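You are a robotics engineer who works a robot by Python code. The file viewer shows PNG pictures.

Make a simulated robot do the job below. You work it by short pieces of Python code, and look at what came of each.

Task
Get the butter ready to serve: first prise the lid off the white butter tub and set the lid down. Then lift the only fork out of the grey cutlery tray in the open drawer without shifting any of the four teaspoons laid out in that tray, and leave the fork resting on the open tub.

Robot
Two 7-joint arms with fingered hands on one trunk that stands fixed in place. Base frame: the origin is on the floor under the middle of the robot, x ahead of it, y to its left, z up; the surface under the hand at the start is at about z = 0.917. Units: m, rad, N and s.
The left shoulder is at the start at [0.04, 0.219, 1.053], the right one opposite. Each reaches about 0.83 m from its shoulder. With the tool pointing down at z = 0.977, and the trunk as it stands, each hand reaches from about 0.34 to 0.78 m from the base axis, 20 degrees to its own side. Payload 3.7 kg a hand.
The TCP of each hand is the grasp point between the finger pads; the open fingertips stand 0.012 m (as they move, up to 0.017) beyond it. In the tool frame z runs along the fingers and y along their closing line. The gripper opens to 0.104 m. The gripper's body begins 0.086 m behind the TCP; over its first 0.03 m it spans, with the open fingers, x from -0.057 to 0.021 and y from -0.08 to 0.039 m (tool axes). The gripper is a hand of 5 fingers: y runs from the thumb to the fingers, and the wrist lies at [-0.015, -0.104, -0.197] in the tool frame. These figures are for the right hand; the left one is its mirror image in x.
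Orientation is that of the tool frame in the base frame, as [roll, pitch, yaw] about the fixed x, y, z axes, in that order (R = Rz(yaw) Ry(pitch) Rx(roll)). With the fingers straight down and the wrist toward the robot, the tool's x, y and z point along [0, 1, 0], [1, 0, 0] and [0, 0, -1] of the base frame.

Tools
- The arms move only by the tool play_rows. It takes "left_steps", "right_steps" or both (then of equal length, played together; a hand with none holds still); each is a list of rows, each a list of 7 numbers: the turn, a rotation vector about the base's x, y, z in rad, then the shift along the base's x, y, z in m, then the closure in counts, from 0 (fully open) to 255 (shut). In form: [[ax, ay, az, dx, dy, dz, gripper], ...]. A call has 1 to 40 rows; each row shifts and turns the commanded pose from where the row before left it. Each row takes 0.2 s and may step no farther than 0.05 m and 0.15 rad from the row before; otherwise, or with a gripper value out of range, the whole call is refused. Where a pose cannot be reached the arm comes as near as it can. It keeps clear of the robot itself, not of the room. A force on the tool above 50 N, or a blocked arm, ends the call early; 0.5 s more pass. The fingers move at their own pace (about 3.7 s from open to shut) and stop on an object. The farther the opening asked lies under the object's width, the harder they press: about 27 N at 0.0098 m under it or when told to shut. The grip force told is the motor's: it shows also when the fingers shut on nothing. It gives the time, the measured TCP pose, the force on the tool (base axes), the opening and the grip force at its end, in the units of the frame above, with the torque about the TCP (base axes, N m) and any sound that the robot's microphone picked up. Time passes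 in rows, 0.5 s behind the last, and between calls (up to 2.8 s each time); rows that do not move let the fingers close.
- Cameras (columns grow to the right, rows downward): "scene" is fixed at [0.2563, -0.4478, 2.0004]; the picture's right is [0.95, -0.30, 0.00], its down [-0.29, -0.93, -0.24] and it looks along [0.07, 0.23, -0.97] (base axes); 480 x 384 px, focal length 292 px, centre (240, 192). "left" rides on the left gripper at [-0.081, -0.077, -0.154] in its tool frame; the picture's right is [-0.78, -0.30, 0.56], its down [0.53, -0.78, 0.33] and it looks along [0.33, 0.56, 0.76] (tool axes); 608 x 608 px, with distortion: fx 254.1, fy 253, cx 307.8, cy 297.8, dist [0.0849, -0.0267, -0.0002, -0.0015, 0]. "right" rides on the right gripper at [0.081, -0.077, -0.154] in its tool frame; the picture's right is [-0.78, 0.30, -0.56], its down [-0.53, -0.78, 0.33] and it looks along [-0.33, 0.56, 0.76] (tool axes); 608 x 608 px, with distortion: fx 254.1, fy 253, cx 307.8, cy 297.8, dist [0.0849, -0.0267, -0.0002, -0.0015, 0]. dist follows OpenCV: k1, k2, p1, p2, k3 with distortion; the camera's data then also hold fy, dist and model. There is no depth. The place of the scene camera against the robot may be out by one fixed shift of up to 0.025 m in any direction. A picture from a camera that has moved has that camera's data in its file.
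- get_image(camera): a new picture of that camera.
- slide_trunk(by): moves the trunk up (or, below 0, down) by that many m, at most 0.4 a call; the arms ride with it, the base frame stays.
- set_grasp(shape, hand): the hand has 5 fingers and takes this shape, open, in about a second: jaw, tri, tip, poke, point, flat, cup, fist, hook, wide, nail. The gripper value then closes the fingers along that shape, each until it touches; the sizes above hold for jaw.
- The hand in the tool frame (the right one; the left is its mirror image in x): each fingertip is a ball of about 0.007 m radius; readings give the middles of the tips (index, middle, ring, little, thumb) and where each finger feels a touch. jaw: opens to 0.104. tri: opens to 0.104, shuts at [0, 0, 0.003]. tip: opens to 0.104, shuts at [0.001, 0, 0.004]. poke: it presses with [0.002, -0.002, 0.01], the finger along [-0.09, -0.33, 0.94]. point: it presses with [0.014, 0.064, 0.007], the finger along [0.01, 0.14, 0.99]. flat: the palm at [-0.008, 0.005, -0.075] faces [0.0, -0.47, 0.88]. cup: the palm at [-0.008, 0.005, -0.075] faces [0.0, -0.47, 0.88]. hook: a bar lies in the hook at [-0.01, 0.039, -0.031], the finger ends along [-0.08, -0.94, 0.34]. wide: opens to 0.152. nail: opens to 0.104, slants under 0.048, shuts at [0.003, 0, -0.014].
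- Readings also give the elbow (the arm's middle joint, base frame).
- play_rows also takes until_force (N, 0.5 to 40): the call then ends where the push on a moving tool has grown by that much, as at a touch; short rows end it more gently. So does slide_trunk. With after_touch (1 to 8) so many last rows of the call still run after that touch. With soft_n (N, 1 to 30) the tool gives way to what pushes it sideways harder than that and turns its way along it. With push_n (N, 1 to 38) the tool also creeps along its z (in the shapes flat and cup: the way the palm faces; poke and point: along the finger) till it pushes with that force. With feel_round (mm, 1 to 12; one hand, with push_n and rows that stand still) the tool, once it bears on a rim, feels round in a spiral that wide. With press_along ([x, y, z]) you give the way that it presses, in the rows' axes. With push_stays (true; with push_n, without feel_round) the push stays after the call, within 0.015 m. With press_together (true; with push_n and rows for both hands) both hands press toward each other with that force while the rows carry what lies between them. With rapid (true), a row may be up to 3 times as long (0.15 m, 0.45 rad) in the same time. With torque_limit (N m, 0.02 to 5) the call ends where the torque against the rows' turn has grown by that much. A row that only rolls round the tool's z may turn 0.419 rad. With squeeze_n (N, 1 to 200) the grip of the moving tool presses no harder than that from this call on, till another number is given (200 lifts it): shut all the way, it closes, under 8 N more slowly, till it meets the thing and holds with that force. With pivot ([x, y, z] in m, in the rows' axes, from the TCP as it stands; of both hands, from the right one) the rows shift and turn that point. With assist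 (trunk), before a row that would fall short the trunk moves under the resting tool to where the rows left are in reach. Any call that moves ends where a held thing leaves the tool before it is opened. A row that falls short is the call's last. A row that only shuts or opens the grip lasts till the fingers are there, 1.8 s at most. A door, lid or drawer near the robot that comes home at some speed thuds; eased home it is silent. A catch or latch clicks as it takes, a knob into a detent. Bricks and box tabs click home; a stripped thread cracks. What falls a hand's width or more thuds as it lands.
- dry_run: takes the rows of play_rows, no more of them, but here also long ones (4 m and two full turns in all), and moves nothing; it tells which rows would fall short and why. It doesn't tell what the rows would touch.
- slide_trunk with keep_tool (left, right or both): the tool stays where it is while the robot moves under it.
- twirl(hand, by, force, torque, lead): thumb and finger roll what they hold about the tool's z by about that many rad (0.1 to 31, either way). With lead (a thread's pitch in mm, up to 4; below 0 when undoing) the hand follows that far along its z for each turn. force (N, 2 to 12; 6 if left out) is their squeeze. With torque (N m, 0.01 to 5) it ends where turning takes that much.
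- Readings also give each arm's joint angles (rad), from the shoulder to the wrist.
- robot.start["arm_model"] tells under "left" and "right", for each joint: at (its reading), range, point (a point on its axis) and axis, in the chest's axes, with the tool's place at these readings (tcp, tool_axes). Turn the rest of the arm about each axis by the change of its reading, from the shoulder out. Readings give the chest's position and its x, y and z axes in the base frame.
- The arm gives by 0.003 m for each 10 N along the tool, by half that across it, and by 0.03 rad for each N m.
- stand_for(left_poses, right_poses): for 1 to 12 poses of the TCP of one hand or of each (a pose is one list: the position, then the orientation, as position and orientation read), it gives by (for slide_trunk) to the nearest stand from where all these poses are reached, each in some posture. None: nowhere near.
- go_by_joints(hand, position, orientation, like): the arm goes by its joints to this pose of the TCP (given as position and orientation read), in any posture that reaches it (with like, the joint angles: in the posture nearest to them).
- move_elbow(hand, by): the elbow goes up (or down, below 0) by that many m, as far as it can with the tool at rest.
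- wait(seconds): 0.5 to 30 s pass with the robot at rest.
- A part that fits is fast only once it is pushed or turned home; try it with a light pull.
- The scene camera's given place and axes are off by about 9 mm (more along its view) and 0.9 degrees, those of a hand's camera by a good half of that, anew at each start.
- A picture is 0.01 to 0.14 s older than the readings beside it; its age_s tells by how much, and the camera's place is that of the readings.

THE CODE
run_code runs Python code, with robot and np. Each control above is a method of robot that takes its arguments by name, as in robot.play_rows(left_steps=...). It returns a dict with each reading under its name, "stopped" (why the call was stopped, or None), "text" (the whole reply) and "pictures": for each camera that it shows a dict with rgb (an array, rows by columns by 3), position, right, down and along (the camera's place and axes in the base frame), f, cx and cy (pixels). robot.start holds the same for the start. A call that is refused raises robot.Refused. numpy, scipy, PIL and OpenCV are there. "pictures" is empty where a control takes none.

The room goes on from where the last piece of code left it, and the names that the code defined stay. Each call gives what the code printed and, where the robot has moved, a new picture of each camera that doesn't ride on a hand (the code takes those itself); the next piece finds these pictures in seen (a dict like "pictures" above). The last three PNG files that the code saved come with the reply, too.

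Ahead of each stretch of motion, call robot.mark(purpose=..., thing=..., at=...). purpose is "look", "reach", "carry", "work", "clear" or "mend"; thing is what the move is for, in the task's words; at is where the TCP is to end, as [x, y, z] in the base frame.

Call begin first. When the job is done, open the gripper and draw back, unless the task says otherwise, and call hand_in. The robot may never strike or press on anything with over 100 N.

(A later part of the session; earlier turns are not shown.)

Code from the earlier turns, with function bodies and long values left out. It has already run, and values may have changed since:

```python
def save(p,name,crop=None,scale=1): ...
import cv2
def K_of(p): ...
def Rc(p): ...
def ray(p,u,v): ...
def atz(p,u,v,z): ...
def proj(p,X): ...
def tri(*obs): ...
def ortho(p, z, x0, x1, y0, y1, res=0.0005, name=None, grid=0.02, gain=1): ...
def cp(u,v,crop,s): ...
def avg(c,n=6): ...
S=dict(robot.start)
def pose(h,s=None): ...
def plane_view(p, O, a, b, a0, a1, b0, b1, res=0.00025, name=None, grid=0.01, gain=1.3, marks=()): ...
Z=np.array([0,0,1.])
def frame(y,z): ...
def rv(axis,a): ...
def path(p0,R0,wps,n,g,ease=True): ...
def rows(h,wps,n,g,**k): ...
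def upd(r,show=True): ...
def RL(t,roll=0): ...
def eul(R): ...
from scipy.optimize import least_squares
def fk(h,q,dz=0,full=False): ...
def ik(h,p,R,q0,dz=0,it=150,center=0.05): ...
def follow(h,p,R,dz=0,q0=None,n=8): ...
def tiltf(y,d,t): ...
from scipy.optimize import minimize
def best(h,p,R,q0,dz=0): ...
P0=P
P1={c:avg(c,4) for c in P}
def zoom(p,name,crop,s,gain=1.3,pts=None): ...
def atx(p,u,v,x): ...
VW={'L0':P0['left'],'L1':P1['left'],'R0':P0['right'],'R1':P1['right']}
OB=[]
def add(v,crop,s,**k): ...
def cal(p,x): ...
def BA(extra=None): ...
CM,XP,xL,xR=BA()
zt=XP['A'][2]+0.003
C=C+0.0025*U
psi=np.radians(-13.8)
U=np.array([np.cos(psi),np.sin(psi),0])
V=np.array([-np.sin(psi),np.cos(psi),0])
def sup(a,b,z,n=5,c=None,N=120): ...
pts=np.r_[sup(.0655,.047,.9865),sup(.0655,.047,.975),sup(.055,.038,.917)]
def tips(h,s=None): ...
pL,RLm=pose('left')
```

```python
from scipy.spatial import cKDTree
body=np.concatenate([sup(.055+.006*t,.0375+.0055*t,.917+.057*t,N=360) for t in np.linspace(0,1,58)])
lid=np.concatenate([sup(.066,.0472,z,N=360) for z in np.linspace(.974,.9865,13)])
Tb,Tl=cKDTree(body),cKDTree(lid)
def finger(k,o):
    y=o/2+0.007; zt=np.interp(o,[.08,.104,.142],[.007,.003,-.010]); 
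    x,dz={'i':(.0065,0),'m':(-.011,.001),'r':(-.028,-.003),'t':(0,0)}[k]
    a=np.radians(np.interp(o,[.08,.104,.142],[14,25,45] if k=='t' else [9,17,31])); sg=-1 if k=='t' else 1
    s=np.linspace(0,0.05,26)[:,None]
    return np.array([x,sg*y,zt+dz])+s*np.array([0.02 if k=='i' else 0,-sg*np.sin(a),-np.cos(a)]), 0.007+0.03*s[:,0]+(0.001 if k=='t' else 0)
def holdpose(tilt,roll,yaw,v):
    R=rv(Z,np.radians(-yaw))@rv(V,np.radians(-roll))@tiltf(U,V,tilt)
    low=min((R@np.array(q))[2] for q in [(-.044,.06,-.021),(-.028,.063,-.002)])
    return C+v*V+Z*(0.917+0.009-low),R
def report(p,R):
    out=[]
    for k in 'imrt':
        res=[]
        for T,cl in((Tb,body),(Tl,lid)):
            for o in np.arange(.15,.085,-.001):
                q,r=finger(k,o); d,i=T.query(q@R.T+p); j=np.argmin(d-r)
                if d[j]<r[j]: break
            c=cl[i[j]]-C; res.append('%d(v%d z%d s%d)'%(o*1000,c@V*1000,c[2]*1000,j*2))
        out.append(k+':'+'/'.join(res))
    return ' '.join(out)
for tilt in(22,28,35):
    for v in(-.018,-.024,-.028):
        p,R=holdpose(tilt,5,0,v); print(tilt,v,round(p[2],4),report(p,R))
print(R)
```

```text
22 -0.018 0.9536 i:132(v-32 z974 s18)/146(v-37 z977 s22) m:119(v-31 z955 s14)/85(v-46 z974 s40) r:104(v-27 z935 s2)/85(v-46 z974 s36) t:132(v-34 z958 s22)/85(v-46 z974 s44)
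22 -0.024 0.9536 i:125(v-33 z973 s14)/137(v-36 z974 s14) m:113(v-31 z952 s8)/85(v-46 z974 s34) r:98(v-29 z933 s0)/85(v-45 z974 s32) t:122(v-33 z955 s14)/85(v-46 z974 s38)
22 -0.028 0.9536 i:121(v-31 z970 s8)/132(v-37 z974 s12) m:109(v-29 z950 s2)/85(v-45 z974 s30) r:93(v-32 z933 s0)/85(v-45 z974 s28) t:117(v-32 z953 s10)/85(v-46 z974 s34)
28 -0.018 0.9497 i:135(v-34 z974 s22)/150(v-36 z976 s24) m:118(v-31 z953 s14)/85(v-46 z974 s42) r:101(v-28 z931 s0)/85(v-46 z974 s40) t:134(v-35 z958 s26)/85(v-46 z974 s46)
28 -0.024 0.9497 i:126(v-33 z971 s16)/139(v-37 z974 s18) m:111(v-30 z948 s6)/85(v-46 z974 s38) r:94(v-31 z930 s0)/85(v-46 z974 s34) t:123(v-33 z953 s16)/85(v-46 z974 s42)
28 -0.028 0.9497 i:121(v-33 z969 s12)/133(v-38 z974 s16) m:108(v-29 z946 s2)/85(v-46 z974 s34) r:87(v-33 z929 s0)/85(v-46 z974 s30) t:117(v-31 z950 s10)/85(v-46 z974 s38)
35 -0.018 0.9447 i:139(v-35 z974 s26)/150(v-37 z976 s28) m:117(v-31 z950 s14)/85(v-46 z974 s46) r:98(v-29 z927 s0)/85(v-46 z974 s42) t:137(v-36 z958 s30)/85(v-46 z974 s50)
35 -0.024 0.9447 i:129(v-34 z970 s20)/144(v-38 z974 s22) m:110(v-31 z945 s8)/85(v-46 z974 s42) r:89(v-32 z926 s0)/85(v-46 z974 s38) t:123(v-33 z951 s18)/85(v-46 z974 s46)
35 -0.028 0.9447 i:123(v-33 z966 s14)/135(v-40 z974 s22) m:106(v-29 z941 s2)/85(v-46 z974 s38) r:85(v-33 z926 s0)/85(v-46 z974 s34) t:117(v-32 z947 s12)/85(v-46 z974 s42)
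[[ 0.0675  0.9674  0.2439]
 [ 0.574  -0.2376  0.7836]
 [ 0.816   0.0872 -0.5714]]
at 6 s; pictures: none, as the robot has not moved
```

```python
pH,RH=holdpose(24,3,0,-0.026); print(pH,report(pH,RH))
robot.mark(purpose='reach',thing='white butter tub',at=[float(x) for x in pH])
R_=rows('right',[(pH,RH)],8,0)
r=upd(robot.play_rows(right_steps=R_,until_force=5))
def still(g,n=1): return [[0,0,0,0,0,0,float(g)] for _ in range(n)]
if not r['stopped']:
    upd(robot.play_rows(right_steps=still(88,3),squeeze_n=9))
def look(n=3):
    return {'left':cal(avg('left',n),xL),'right':cal(avg('right',n),xR)}
Q=look()
pts=np.r_[sup(.0655,.047,.9865),sup(.055,.038,.917)]
zoom(Q['left'],'a.png',(220,220,520,490),4,pts=proj(Q['left'],pts))
zoom(Q['right'],'b.png',(100,200,430,530),4,pts=proj(Q['right'],pts))
```

```text
[0.5112 0.1112 0.9545] i:122(v-32 z971 s12)/134(v-36 z974 s14) m:111(v-29 z950 s4)/85(v-46 z974 s34) r:96(v-31 z932 s0)/85(v-45 z974 s30) t:121(v-34 z958 s14)/85(v-46 z974 s36)
t: 8.7
left_position: [0.5128, 0.14, 1.0604]
left_orientation: [3.139, 0.002, -0.224]
left_ft_force: [-0.2, -0.2, -0.4]
left_moment: [0.0, 0.01, 0.01]
left_opening: 0.1038
left_grasp_force: 0.0
left_shape: jaw
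left_fingertips: [[-0.0057, 0.0576, 0.0031], [0.0107, 0.0588, 0.0041], [0.0281, 0.0602, 0.0001], [0.0424, 0.0568, -0.0194], [0.0009, -0.0589, 0.0027]]
left_joint angles: [1.67, 0.449, -0.937, 1.042, 1.927, -1.895, -0.958]
left_elbow: [0.3294, 0.3424, 1.0929]
right_position: [0.5095, 0.1102, 0.9564]
right_orientation: [3.006, -1.145, 1.459]
right_ft_force: [-0.5, 0.4, 0.2]
right_moment: [0.01, 0.0, 0.02]
right_opening: 0.1514
right_grasp_force: 0.0
right_shape: wide
right_fingertips: [[0.0057, 0.0834, -0.0143], [-0.0104, 0.0828, -0.012], [-0.0284, 0.0831, -0.0177], [-0.0449, 0.0772, -0.0369], [0.0002, -0.0826, -0.0151]]
right_joint angles: [1.133, 0.394, -1.206, 1.997, -2.861, 1.037, -0.909]
right_elbow: [0.3135, -0.3223, 0.9303]
right joints allow a turn about the tool's z of: [4.538, 0.0]
trunk travel left (down, up): [-0.29, 0.181]
chest position: [0.0029, 0.0001, 1.0527]
chest axes: [[1.0, 0.0, -0.0024], [0.0, 1.0, -0.0006], [0.0024, 0.0006, 1.0]]
t: 11.2
left_position: [0.5129, 0.1397, 1.0603]
left_orientation: [3.138, 0.003, -0.225]
left_ft_force: [0.9, -0.2, -0.3]
left_mean force: [0.05, -0.06, 0.0]
left_moment: [0.0, 0.0, 0.0]
left_opening: 0.1038
left_grasp_force: 0.1
left_shape: jaw
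left_fingertips: [[-0.0057, 0.0576, 0.0031], [0.0107, 0.0588, 0.0041], [0.0281, 0.0602, 0.0001], [0.0424, 0.0568, -0.0194], [0.0009, -0.0589, 0.0027]]
left_joint angles: [1.67, 0.447, -0.939, 1.04, 1.927, -1.895, -0.96]
left_elbow: [0.3294, 0.3424, 1.0929]
right_position: [0.5099, 0.11, 0.9566]
right_orientation: [3.006, -1.145, 1.459]
right_ft_force: [0.6, -1.0, 0.3]
right_mean force: [-0.45, -0.42, 0.02]
right_moment: [0.01, 0.0, -0.02]
right_opening: 0.0985
right_grasp_force: 1.7
right_shape: wide
right_fingertips: [[0.0061, 0.0611, 0.0008], [-0.0112, 0.0534, 0.0039], [-0.0277, 0.0523, -0.0001], [-0.0433, 0.052, -0.0169], [-0.0003, -0.0564, 0.0034]]
right_touch: [-, [-0.0088, 0.0481, 0.0064], -, -, [0.0024, -0.0506, 0.0058]]
right_joint angles: [1.133, 0.393, -1.206, 1.995, -2.859, 1.037, -0.911]
right_elbow: [0.3135, -0.3223, 0.9303]
right joints allow a turn about the tool's z of: [4.538, 0.0]
trunk travel left (down, up): [-0.29, 0.181]
chest position: [0.0028, -0.0001, 1.0528]
chest axes: [[1.0, 0.0, -0.0023], [0.0, 1.0, -0.0004], [0.0023, 0.0004, 1.0]]
at 11 s; pictures: scene, a.png, b.png
```

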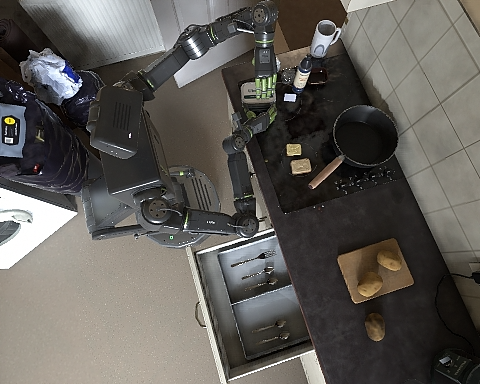

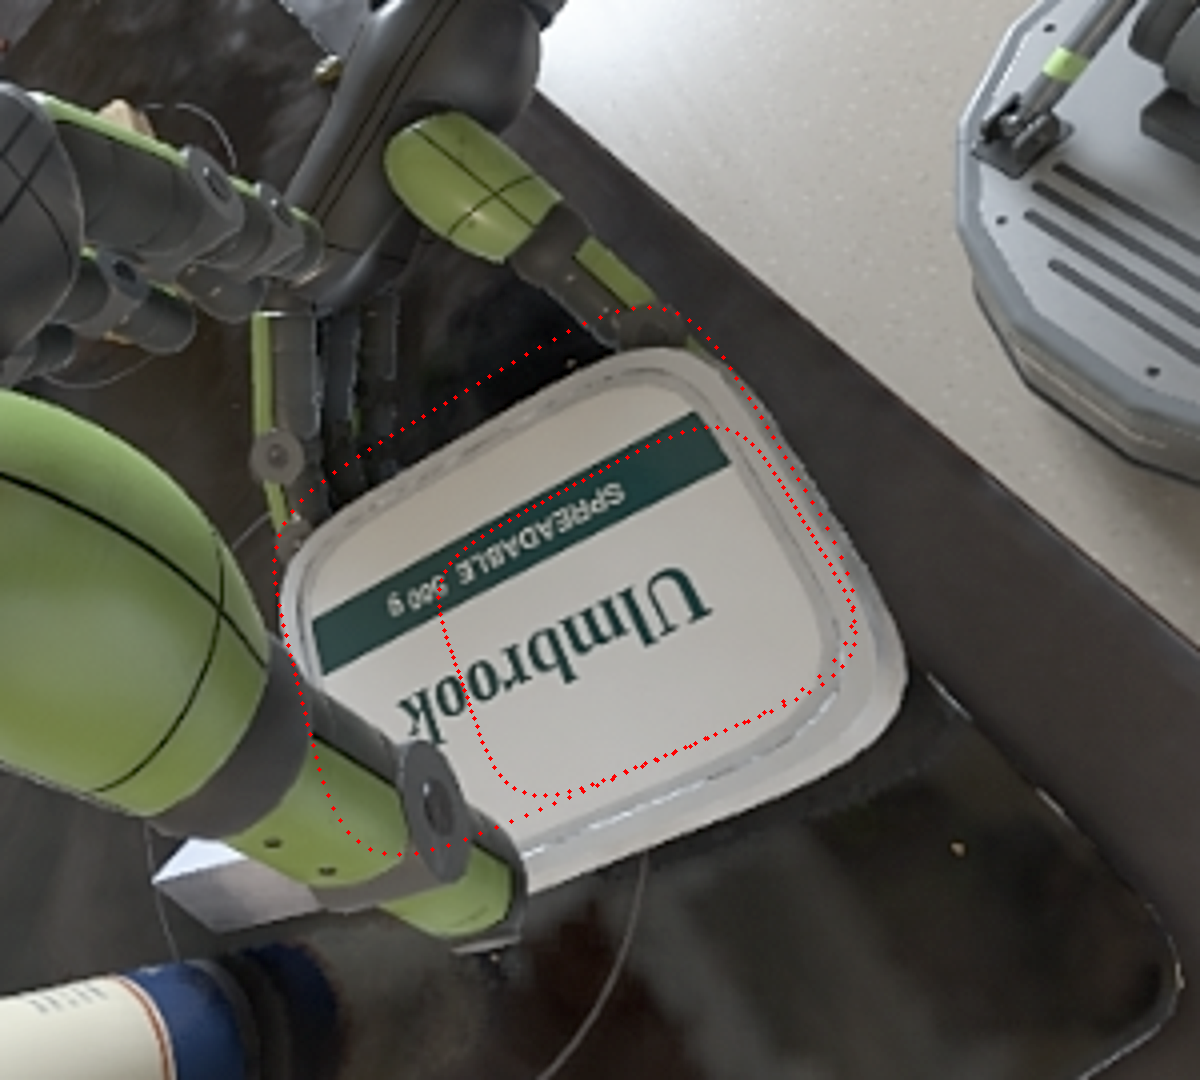

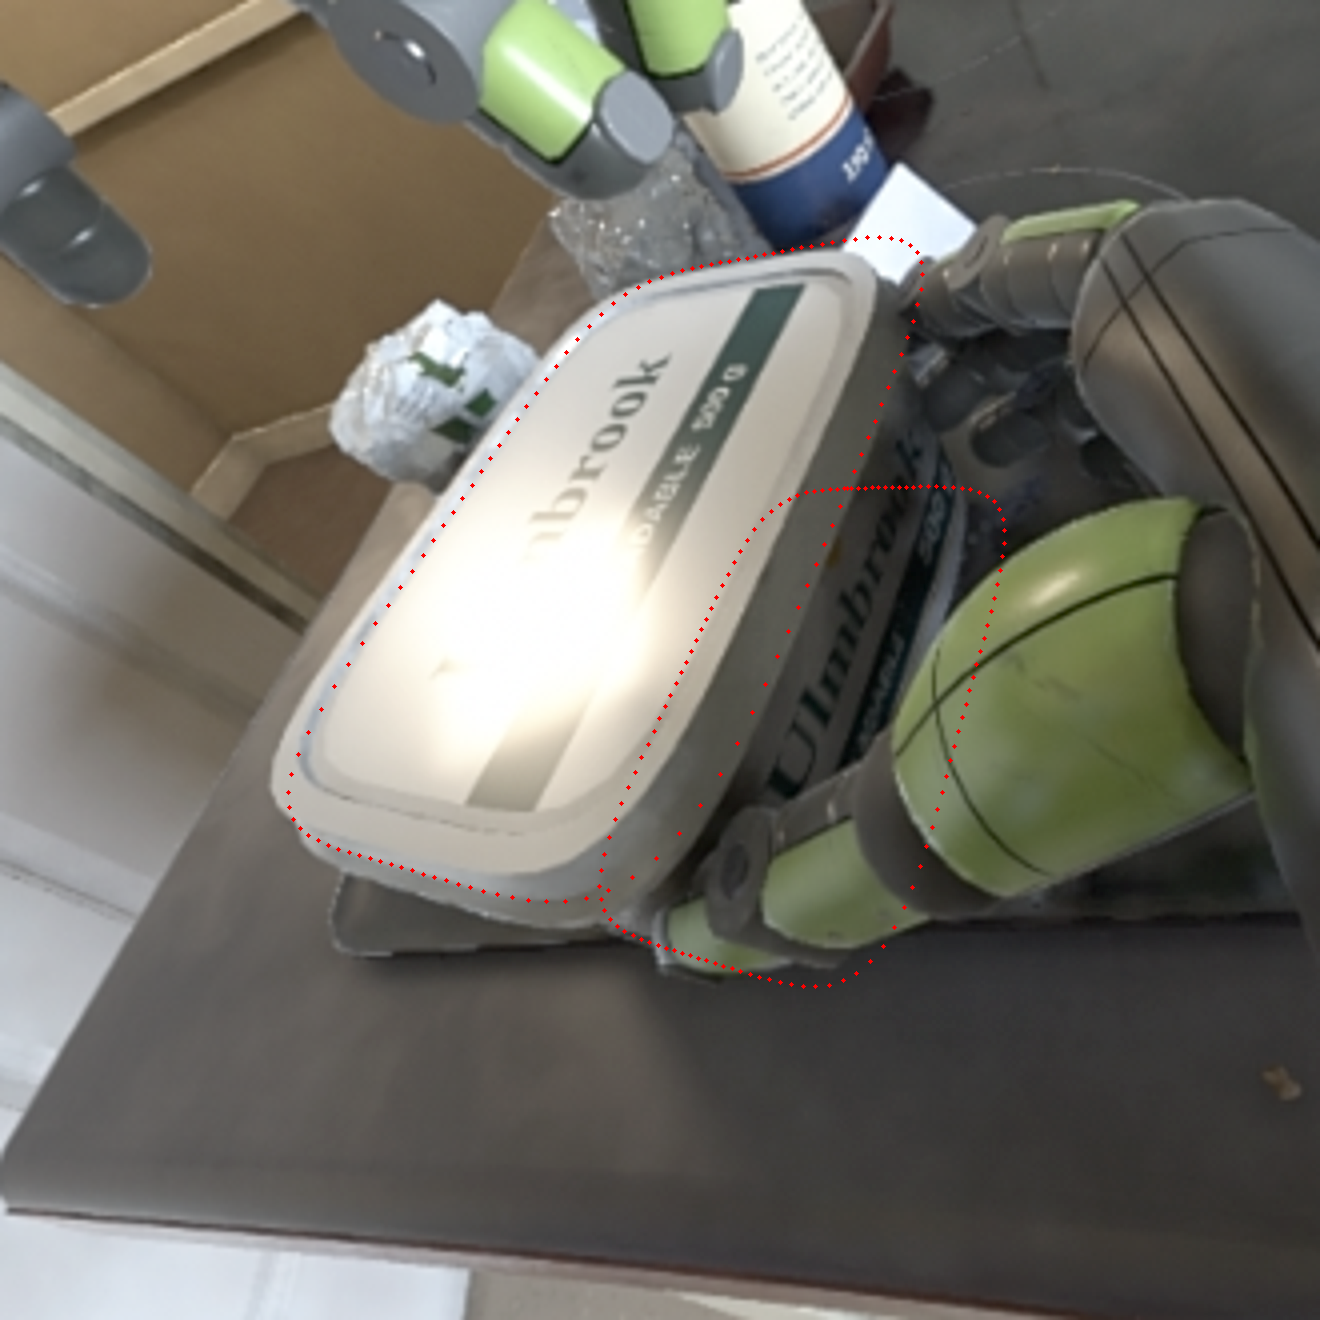

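```python
C0,U0,V0=C.copy(),U.copy(),V.copy()
def gray(p,O,a,b,ra=0.05,rb=0.03,res=0.0004):
    A=np.arange(-ra,ra+1e-9,res);B=np.arange(-rb,rb+1e-9,res);BB,AA=np.meshgrid(B,A,indexing='ij')
    uv=proj(p,O+AA.reshape(-1,1)*a+BB.reshape(-1,1)*b).reshape(len(B),len(A),2).astype(np.float32)
    from scipy.ndimage import map_coordinates
    return map_coordinates(np.asarray(p['rgb'])[...,0].astype(float),[uv[...,1],uv[...,0]],order=1)
def hp(g,s): return cv2.GaussianBlur(g,(0,0),s)-cv2.GaussianBlur(g,(0,0),s*3+6)
def track(p,x0=(0,0,0),off=-0.012,ra=0.032):
    T=gray(CM['L0'],C0+Z*0.9846+off*U0,U0,V0,ra=ra); x=np.array(x0,float)
    def fr(x):
        Rz=rv(Z,x[2]*20); return C0+x[0]*U0+x[1]*V0,Rz@U0,Rz@V0
    for s in(8,3,1):
        t=hp(T,s).ravel()
        def f(x):
            c,u,v=fr(x); return -np.corrcoef(t,hp(gray(p,c+Z*0.9846+off*u,u,v,ra=ra),s).ravel())[0,1]
        r=minimize(f,x,method='Nelder-Mead',options={'initial_simplex':np.r_[[x],x+np.eye(3)*0.0005*s],'xatol':5e-5,'fatol':1e-4}); x=r.x
    print('du,dv',x[:2],'deg',np.degrees(x[2]*20),'corr',-r.fun); return fr(x)
C,U,V=track(Q['left'],(-0.002,0.01,0))
robot.mark(purpose='work',thing='white butter tub',at=[float(x) for x in S['right_position']])
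upd(robot.play_rows(right_steps=still(104,4),squeeze_n=12))
Q=look(); C,U,V=track(Q['left'],(-0.002,0.012,0))
pts=np.r_[sup(.0655,.047,.9865),sup(.055,.038,.917)]
zoom(Q['left'],'a.png',(220,220,520,490),4,pts=proj(Q['left'],pts))
zoom(Q['right'],'b.png',(100,200,430,530),4,pts=proj(Q['right'],pts))
```

```text
du,dv [0.0014 0.0098] deg 0.36661116923253495 corr 0.9894986015187298
t: 12.2
left_position: [0.5129, 0.1397, 1.0603]
left_orientation: [3.138, 0.003, -0.225]
left_ft_force: [0.0, -0.1, 0.6]
left_mean force: [-0.08, 0.11, -0.02]
left_moment: [0.01, 0.02, 0.0]
left_opening: 0.1038
left_grasp_force: 0.2
left_shape: jaw
left_fingertips: [[-0.0057, 0.0576, 0.0031], [0.0107, 0.0588, 0.0041], [0.0281, 0.0602, 0.0001], [0.0424, 0.0568, -0.0194], [0.0009, -0.0589, 0.0027]]
left_joint angles: [1.67, 0.449, -0.939, 1.042, 1.927, -1.895, -0.958]
left_elbow: [0.3294, 0.3424, 1.0929]
right_position: [0.5098, 0.11, 0.9566]
right_orientation: [3.006, -1.145, 1.459]
right_ft_force: [-0.1, -0.7, -0.1]
right_mean force: [-0.02, -0.94, 0.08]
right_moment: [0.02, 0.0, -0.03]
right_opening: 0.098
right_grasp_force: 5.3
right_shape: wide
right_fingertips: [[0.0056, 0.0596, 0.001], [-0.0106, 0.0511, 0.0038], [-0.027, 0.0501, -0.0001], [-0.0431, 0.0511, -0.0154], [-0.0008, -0.0558, 0.0023]]
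right_touch: [[0.0077, 0.0541, 0.0053], [-0.0093, 0.0473, 0.0068], -, -, [0.0014, -0.0502, 0.0057]]
right_joint angles: [1.133, 0.393, -1.206, 1.997, -2.861, 1.037, -0.911]
right_elbow: [0.3165, -0.3247, 0.9313]
right joints allow a turn about the tool's z of: [4.538, 0.0]
trunk travel left (down, up): [-0.29, 0.181]
chest position: [0.0029, -0.0002, 1.0528]
chest axes: [[1.0, 0.0, -0.0024], [0.0, 1.0, -0.0003], [0.0024, 0.0003, 1.0]]
du,dv [0.0007 0.0114] deg -0.2717235081066793 corr 0.9897184382940007
at 12 s; pictures: scene, a.png, b.png
```

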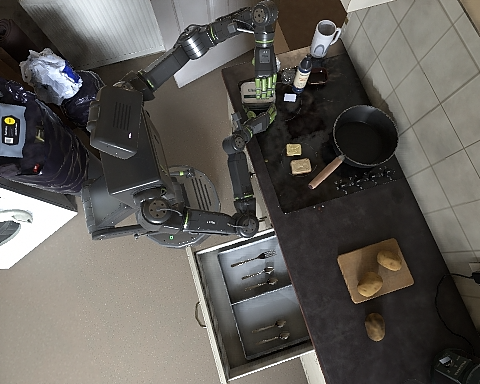

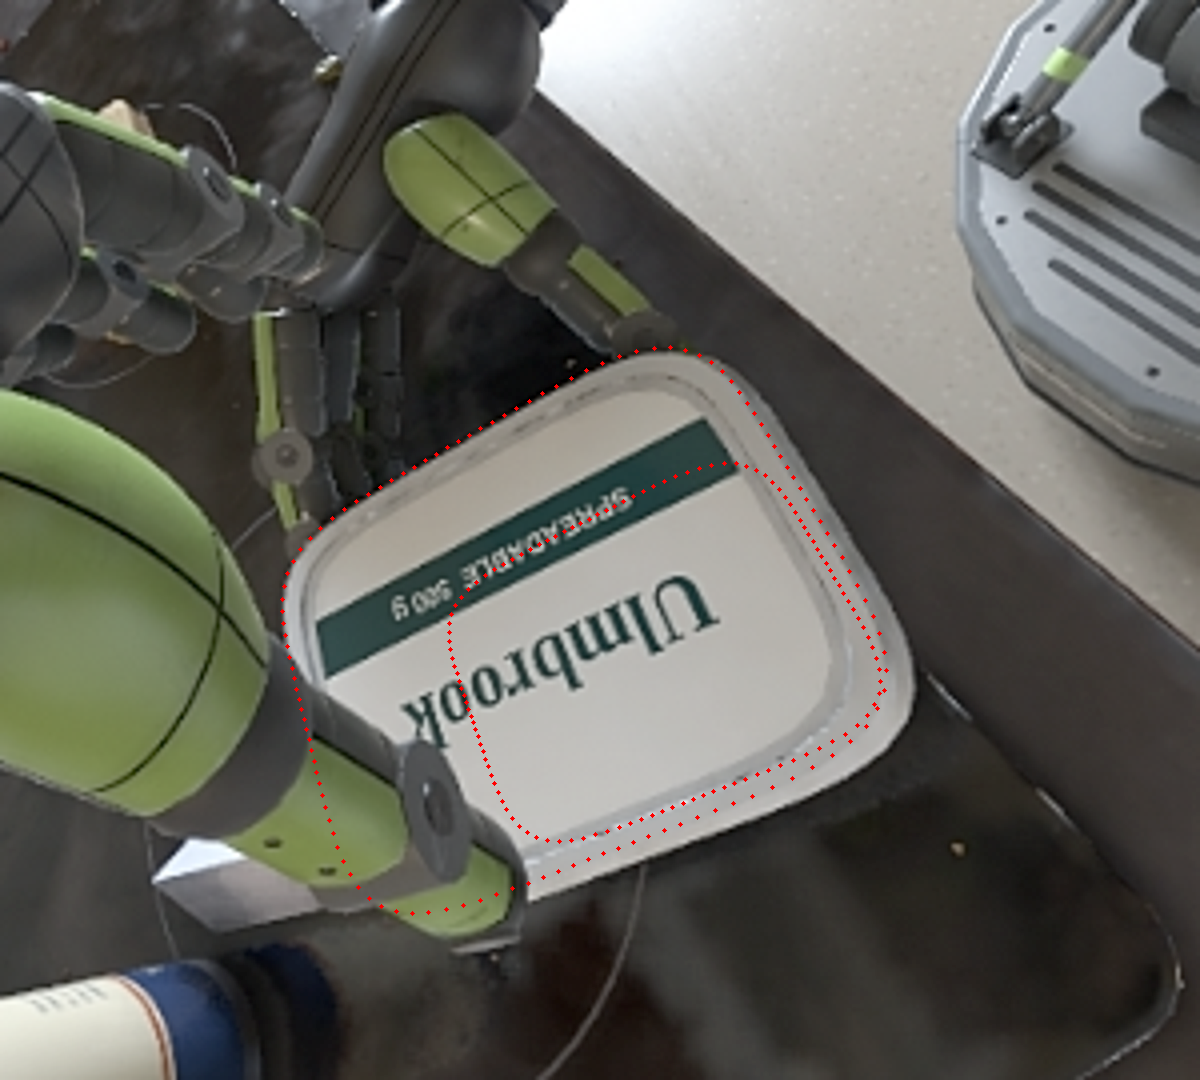

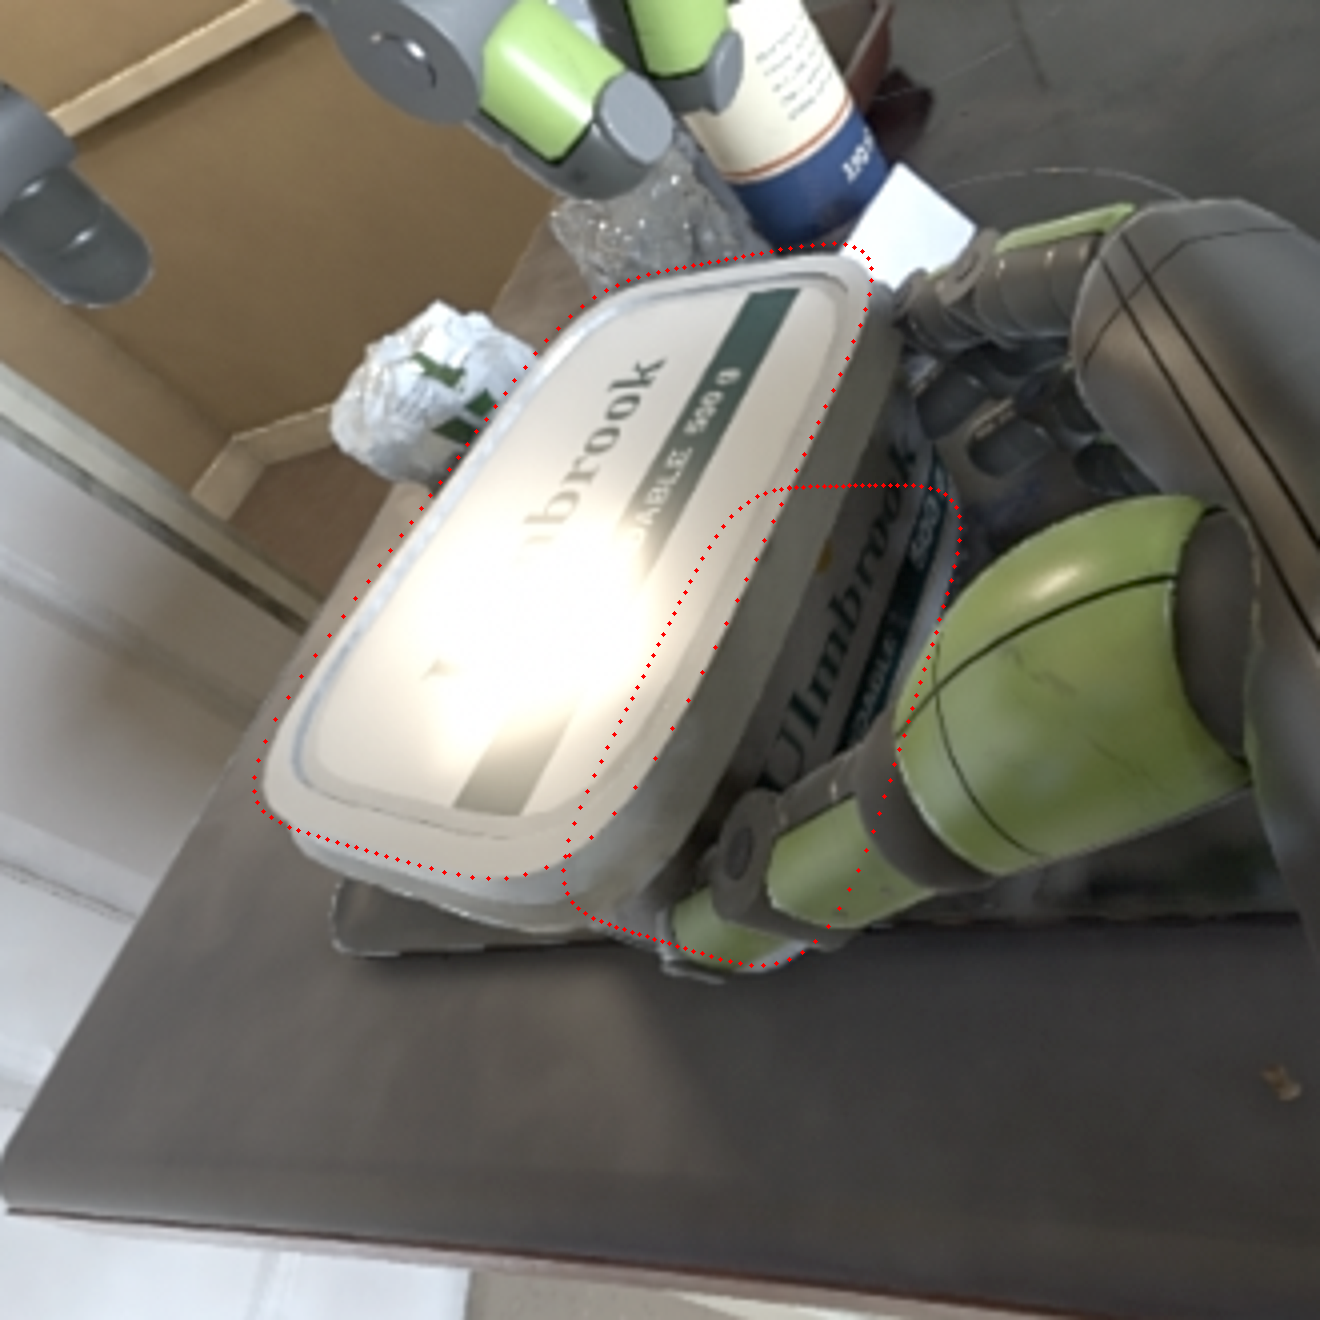

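```python
RLg=rv(U,np.radians(4))@frame(-V,-Z); print(RLg)
pLg=C-0.008*U+Z*0.982
robot.mark(purpose='reach',thing='lid of the butter tub',at=[float(x) for x in pLg])
def brief(r,hs=('left','right')):
    upd(r,False); print('t',S['t'],'stopped',r['stopped'],{k:v for k,v in r.items() if 'sound' in k or 'heard' in k})
    for h in hs:
        print(' ',h,S[h+'_position'],S[h+'_orientation'],'F',r.get(h+'_mean force',r.get(h+'_ft_force')),'M',S[h+'_moment'],'open',S[h+'_opening'],'grip',S[h+'_grasp_force'],'touch',r.get(h+'_touch'))
    return r
def loc(X): X=np.atleast_2d(X); return np.stack([(X-C)@U,(X-C)@V,X[:,2]],1)
L=rows('left',[(pLg+Z*0.025,RLg),(pLg,RLg)],9,0)
r=brief(robot.play_rows(left_steps=L,until_force=4))
print(loc(tips('left')))
Q=look(); track(Q['left'],(0,0.012,0))
zoom(Q['left'],'a.png',(220,220,520,490),4)
zoom(Q['right'],'b.png',(100,170,430,500),4)
```

```text
[[ 0.97   -0.2425  0.017 ]
 [-0.2431 -0.9676  0.0677]
 [ 0.     -0.0698 -0.9976]]
t 15.9 stopped None {}
  left [0.5123, 0.149, 0.9823] [-3.076, -0.003, -0.248] F [-0.1, -0.5, 0.0] M [0.02, -0.03, -0.03] open 0.1038 grip 0.0 touch None
  right [0.5098, 0.1102, 0.9565] [3.006, -1.145, 1.459] F [-0.3, -2.2, 0.9] M [-0.02, -0.01, 0.0] open 0.0979 grip 4.9 touch [[0.0079, 0.0544, 0.0059], [-0.0093, 0.0472, 0.0072], None, None, [0.0017, -0.0491, 0.0058]]
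[[-0.0145 -0.0578  0.9754]
 [ 0.0019 -0.0589  0.9744]
 [ 0.0193 -0.0606  0.9783]
 [ 0.0335 -0.0586  0.9981]
 [-0.0077  0.0584  0.9835]]
du,dv [-0.0102  0.0123] deg -0.0702316554475595 corr 0.6718131633405329
at 16 s; pictures: scene, a.png, b.png
```

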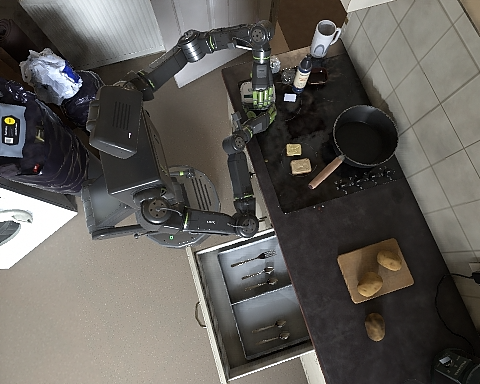

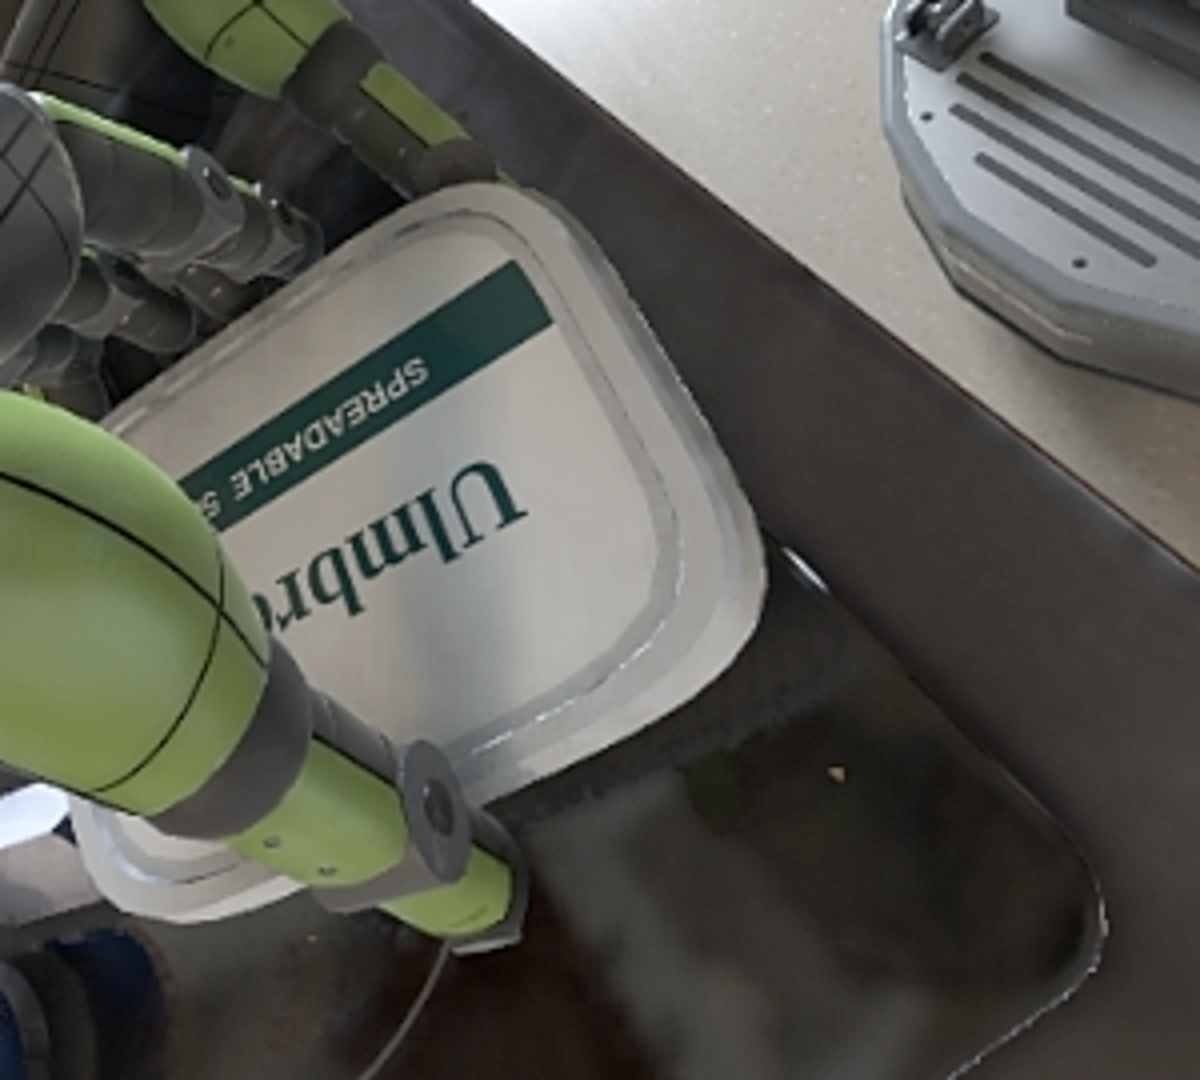

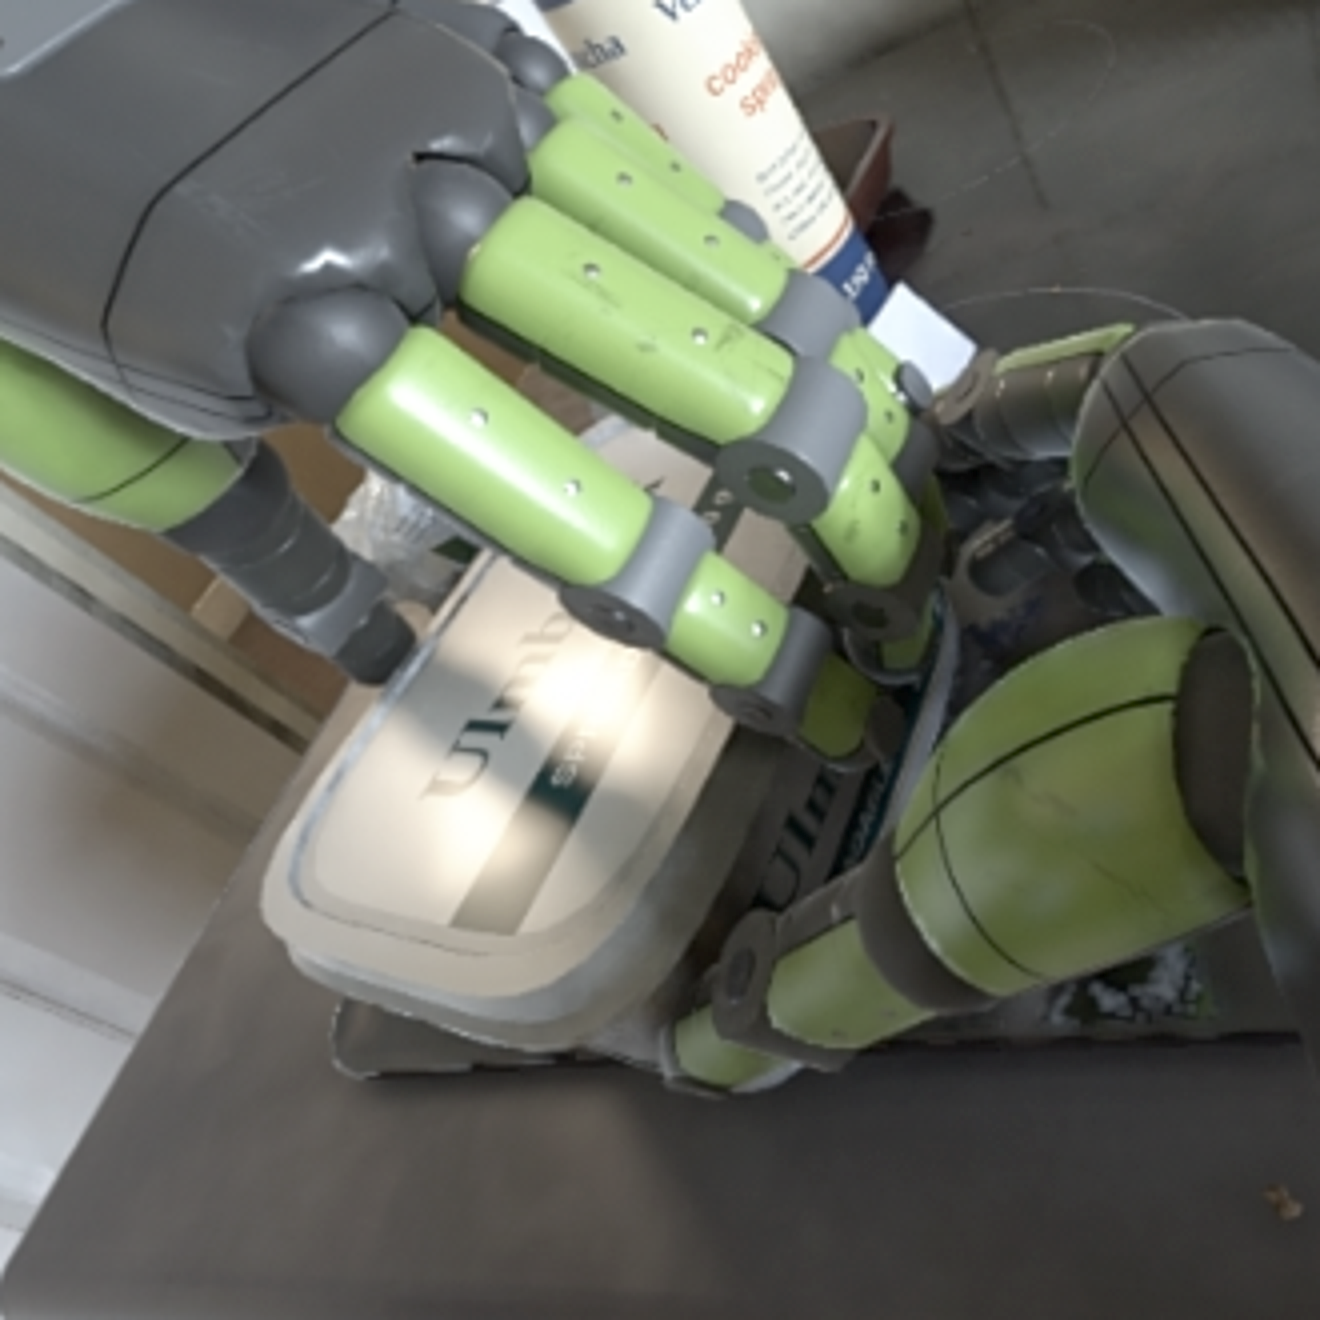

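```python
r=brief(robot.play_rows(left_steps=still(62,5)))
def touches(h):
    p,R=pose(h); t=r.get(h+'_touch') or []
    return [None if q is None else loc(R@np.array(q)+p)[0] for q in t]
print(loc(tips('left'))); print(touches('left')); print(touches('right'))
Q=look(); 
def trk(): return track(Q['left'],(0,0.012,0),off=-0.028,ra=0.02)
trk()
zoom(Q['left'],'a.png',(220,220,520,490),4)
zoom(Q['right'],'b.png',(100,170,430,500),4)
```

```text
t 17.6 stopped None {}
  left [0.5126, 0.1494, 0.9822] [-3.068, -0.005, -0.248] F [0.49, 1.97, 0.33] M [0.19, -0.05, -0.04] open 0.089 grip 27.5 touch [[-0.0067, 0.0457, 0.0018], [0.0114, 0.0464, 0.0019], [0.0281, 0.0465, 0.0008], None, [-0.0016, -0.0503, 0.0014]]
  right [0.5098, 0.1098, 0.9565] [3.006, -1.145, 1.459] F [-0.52, -1.57, 0.14] M [-0.03, -0.01, 0.03] open 0.0963 grip 5.3 touch [[0.0082, 0.0541, 0.0053], [-0.0091, 0.0462, 0.0067], None, None, [0.0008, -0.0495, 0.0064]]
[[-0.0142 -0.0498  0.9749]
 [ 0.0031 -0.0499  0.9746]
 [ 0.0186 -0.0504  0.9786]
 [ 0.0344 -0.0483  0.9928]
 [-0.0078  0.054   0.9826]]
[array([-0.0153, -0.0455,  0.977 ]), array([ 0.0028, -0.0462,  0.977 ]), array([ 0.0195, -0.0464,  0.9781]), None, array([-0.01  ,  0.0502,  0.9845])]
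[array([ 0.052 , -0.0304,  0.9648]), array([ 0.0451, -0.0363,  0.9481]), None, None, array([-0.051 , -0.0335,  0.9518])]
du,dv [0.0011 0.0118] deg 0.2329576238430161 corr 0.9866381196220947
at 18 s; pictures: scene, a.png, b.png
```

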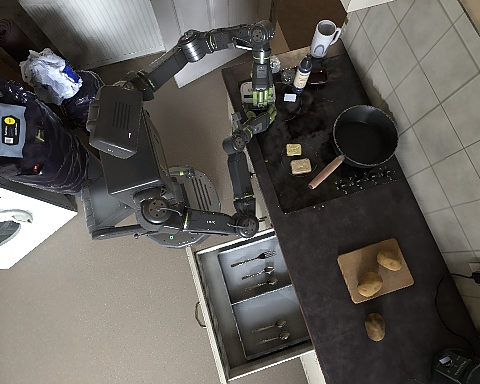

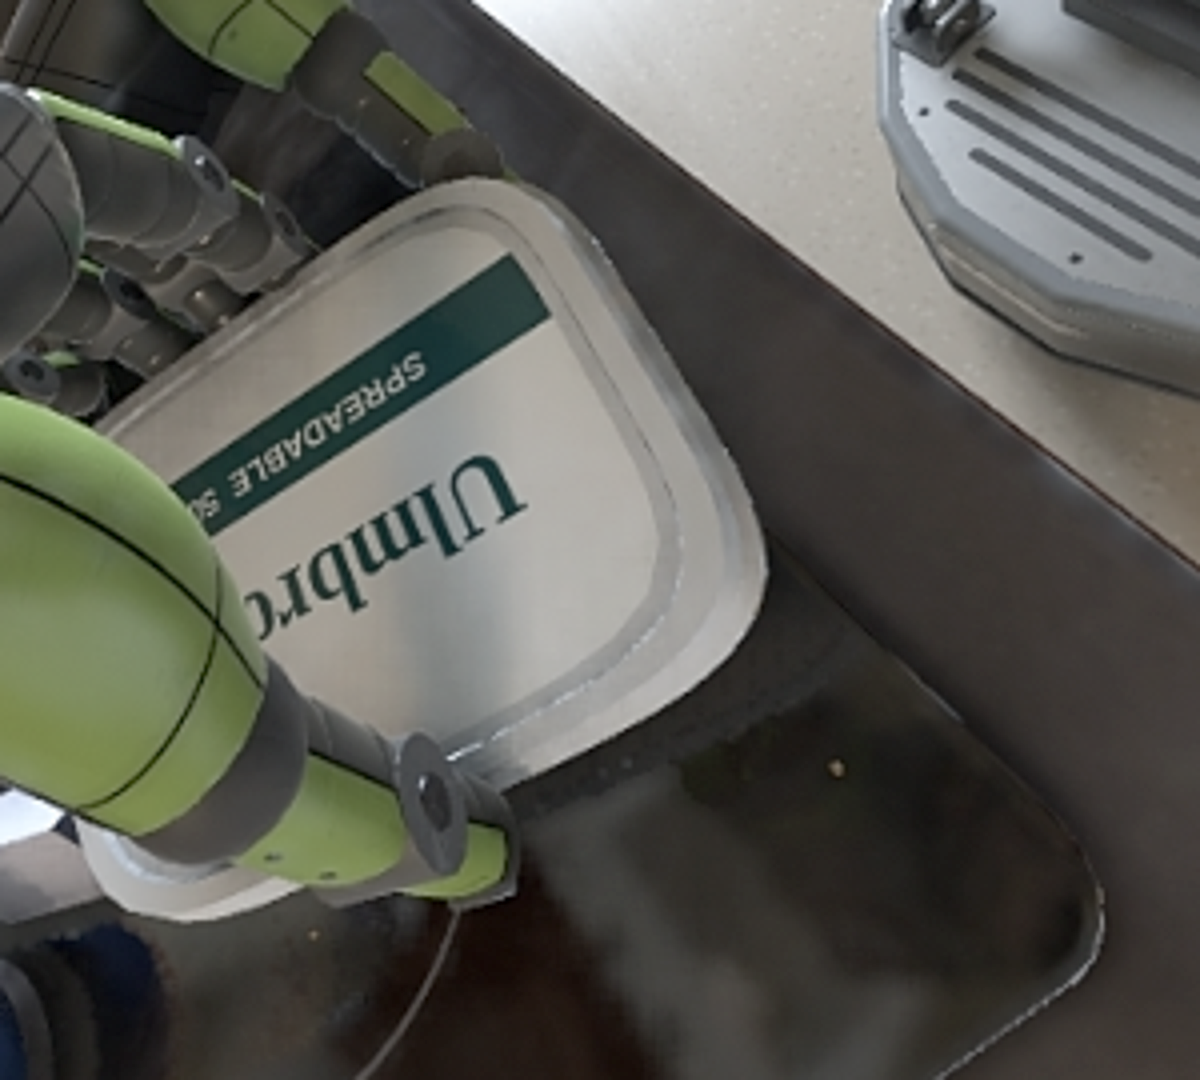

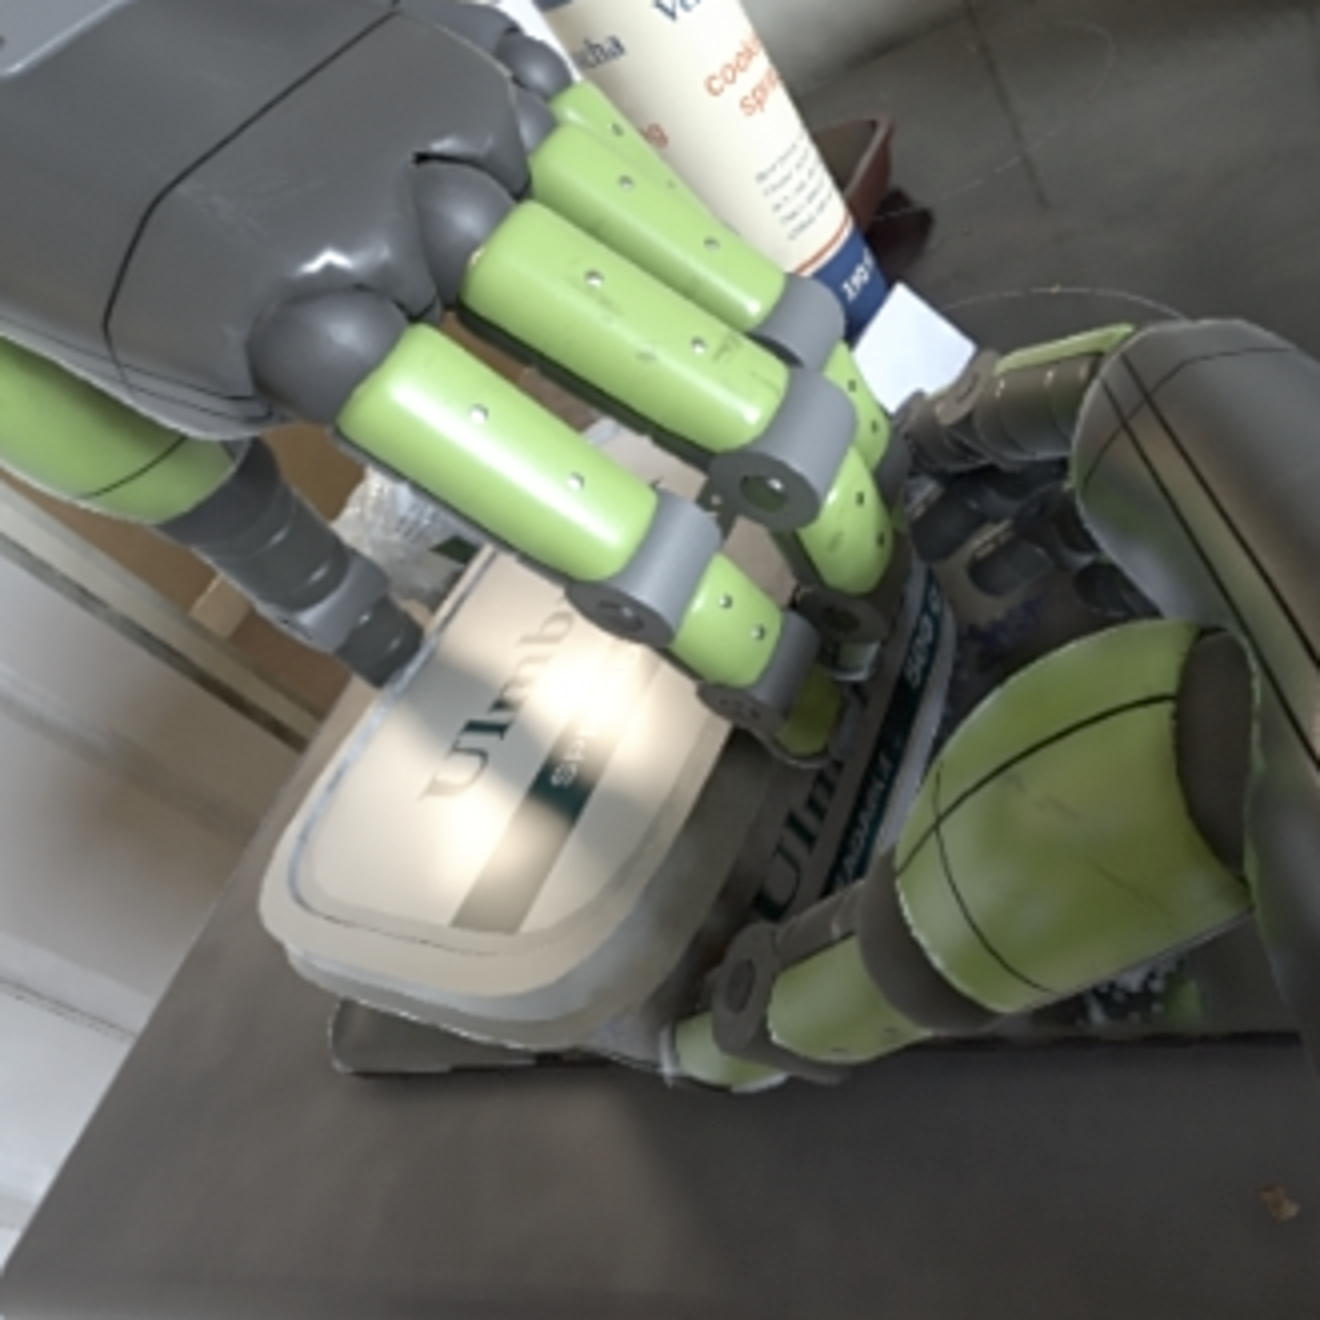

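```python
robot.mark(purpose='work',thing='lid of the butter tub',at=[float(x) for x in np.array(S['left_position'])+Z*0.01])
def lin(d,n,g,w=(0,0,0)): return [[*map(float,np.array(w)/n),*map(float,np.array(d)/n),float(g)] for _ in range(n)]
r=brief(robot.play_rows(right_steps=lin(0.004*V-0.001*Z,3,110)+still(110,2),squeeze_n=15))
print(touches('right'))
Q=look(2); trk()
piv=C+0.047*V-0.008*U+Z*0.984-np.array(S['left_position'])
r=brief(robot.play_rows(left_steps=lin([0,0,0],5,62,w=-U*0.075)+still(62,2),pivot=[float(x) for x in piv]))
print([l for l in r['text'].split('\n') if not l.startswith(('left','right','chest','trunk'))])
print(touches('left')); print(touches('right'))
Q=look()
pts=np.r_[sup(.0655,.047,.9865),sup(.055,.038,.917)]
zoom(Q['left'],'a.png',(220,220,520,490),4)
zoom(Q['right'],'b.png',(100,170,430,500),4,pts=proj(Q['right'],pts))
```

```text
t 18.7 stopped None {}
  left [0.5133, 0.1503, 0.9831] [-3.068, -0.003, -0.246] F [1.88, 5.09, 0.84] M [0.09, 0.0, 0.01] open 0.0892 grip 27.0 touch [[-0.0056, 0.0458, 0.0003], [0.0108, 0.0456, 0.0016], [0.0282, 0.0455, -0.0001], None, [0.0, -0.0495, 0.0016]]
  right [0.5118, 0.1121, 0.955] [3.006, -1.145, 1.459] F [-2.57, -7.17, 1.43] M [-0.01, 0.04, 0.12] open 0.0975 grip 5.1 touch [[0.0084, 0.0536, 0.0048], [-0.0091, 0.0461, 0.007], None, None, [0.0009, -0.0512, 0.0056]]
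[array([ 0.0529, -0.0281,  0.9637]), array([ 0.0464, -0.0333,  0.9464]), None, None, array([-0.0513, -0.0315,  0.9507])]
du,dv [-0.0002  0.013 ] deg 0.17805453742111635 corr 0.9871731784875758
t 20.2 stopped None {}
  left [0.5128, 0.1521, 0.9833] [-3.125, -0.001, -0.243] F [0.93, 6.25, 0.14] M [0.6, -0.1, -0.01] open 0.0892 grip 26.9 touch [[-0.0067, 0.0453, 0.0017], [0.0106, 0.045, 0.0031], [0.027, 0.0453, 0.0003], None, [0.0002, -0.0517, 0.0017]]
  right [0.5116, 0.1118, 0.9562] [3.003, -1.147, 1.466] F [-1.88, -5.27, 2.95] M [0.03, 0.0, 0.11] open 0.0979 grip 4.7 touch [None, [-0.0094, 0.0461, 0.0073], None, None, [0.0024, -0.0503, 0.0055]]
['t: 20.2']
[array([-0.0155, -0.0427,  0.9808]), array([ 0.0018, -0.0423,  0.9795]), array([ 0.0182, -0.0426,  0.9823]), None, array([-0.0089,  0.0543,  0.9825])]
[None, array([ 0.0463, -0.0333,  0.9473]), None, None, array([-0.0506, -0.0315,  0.9533])]
at 20 s; pictures: scene, a.png, b.png
```

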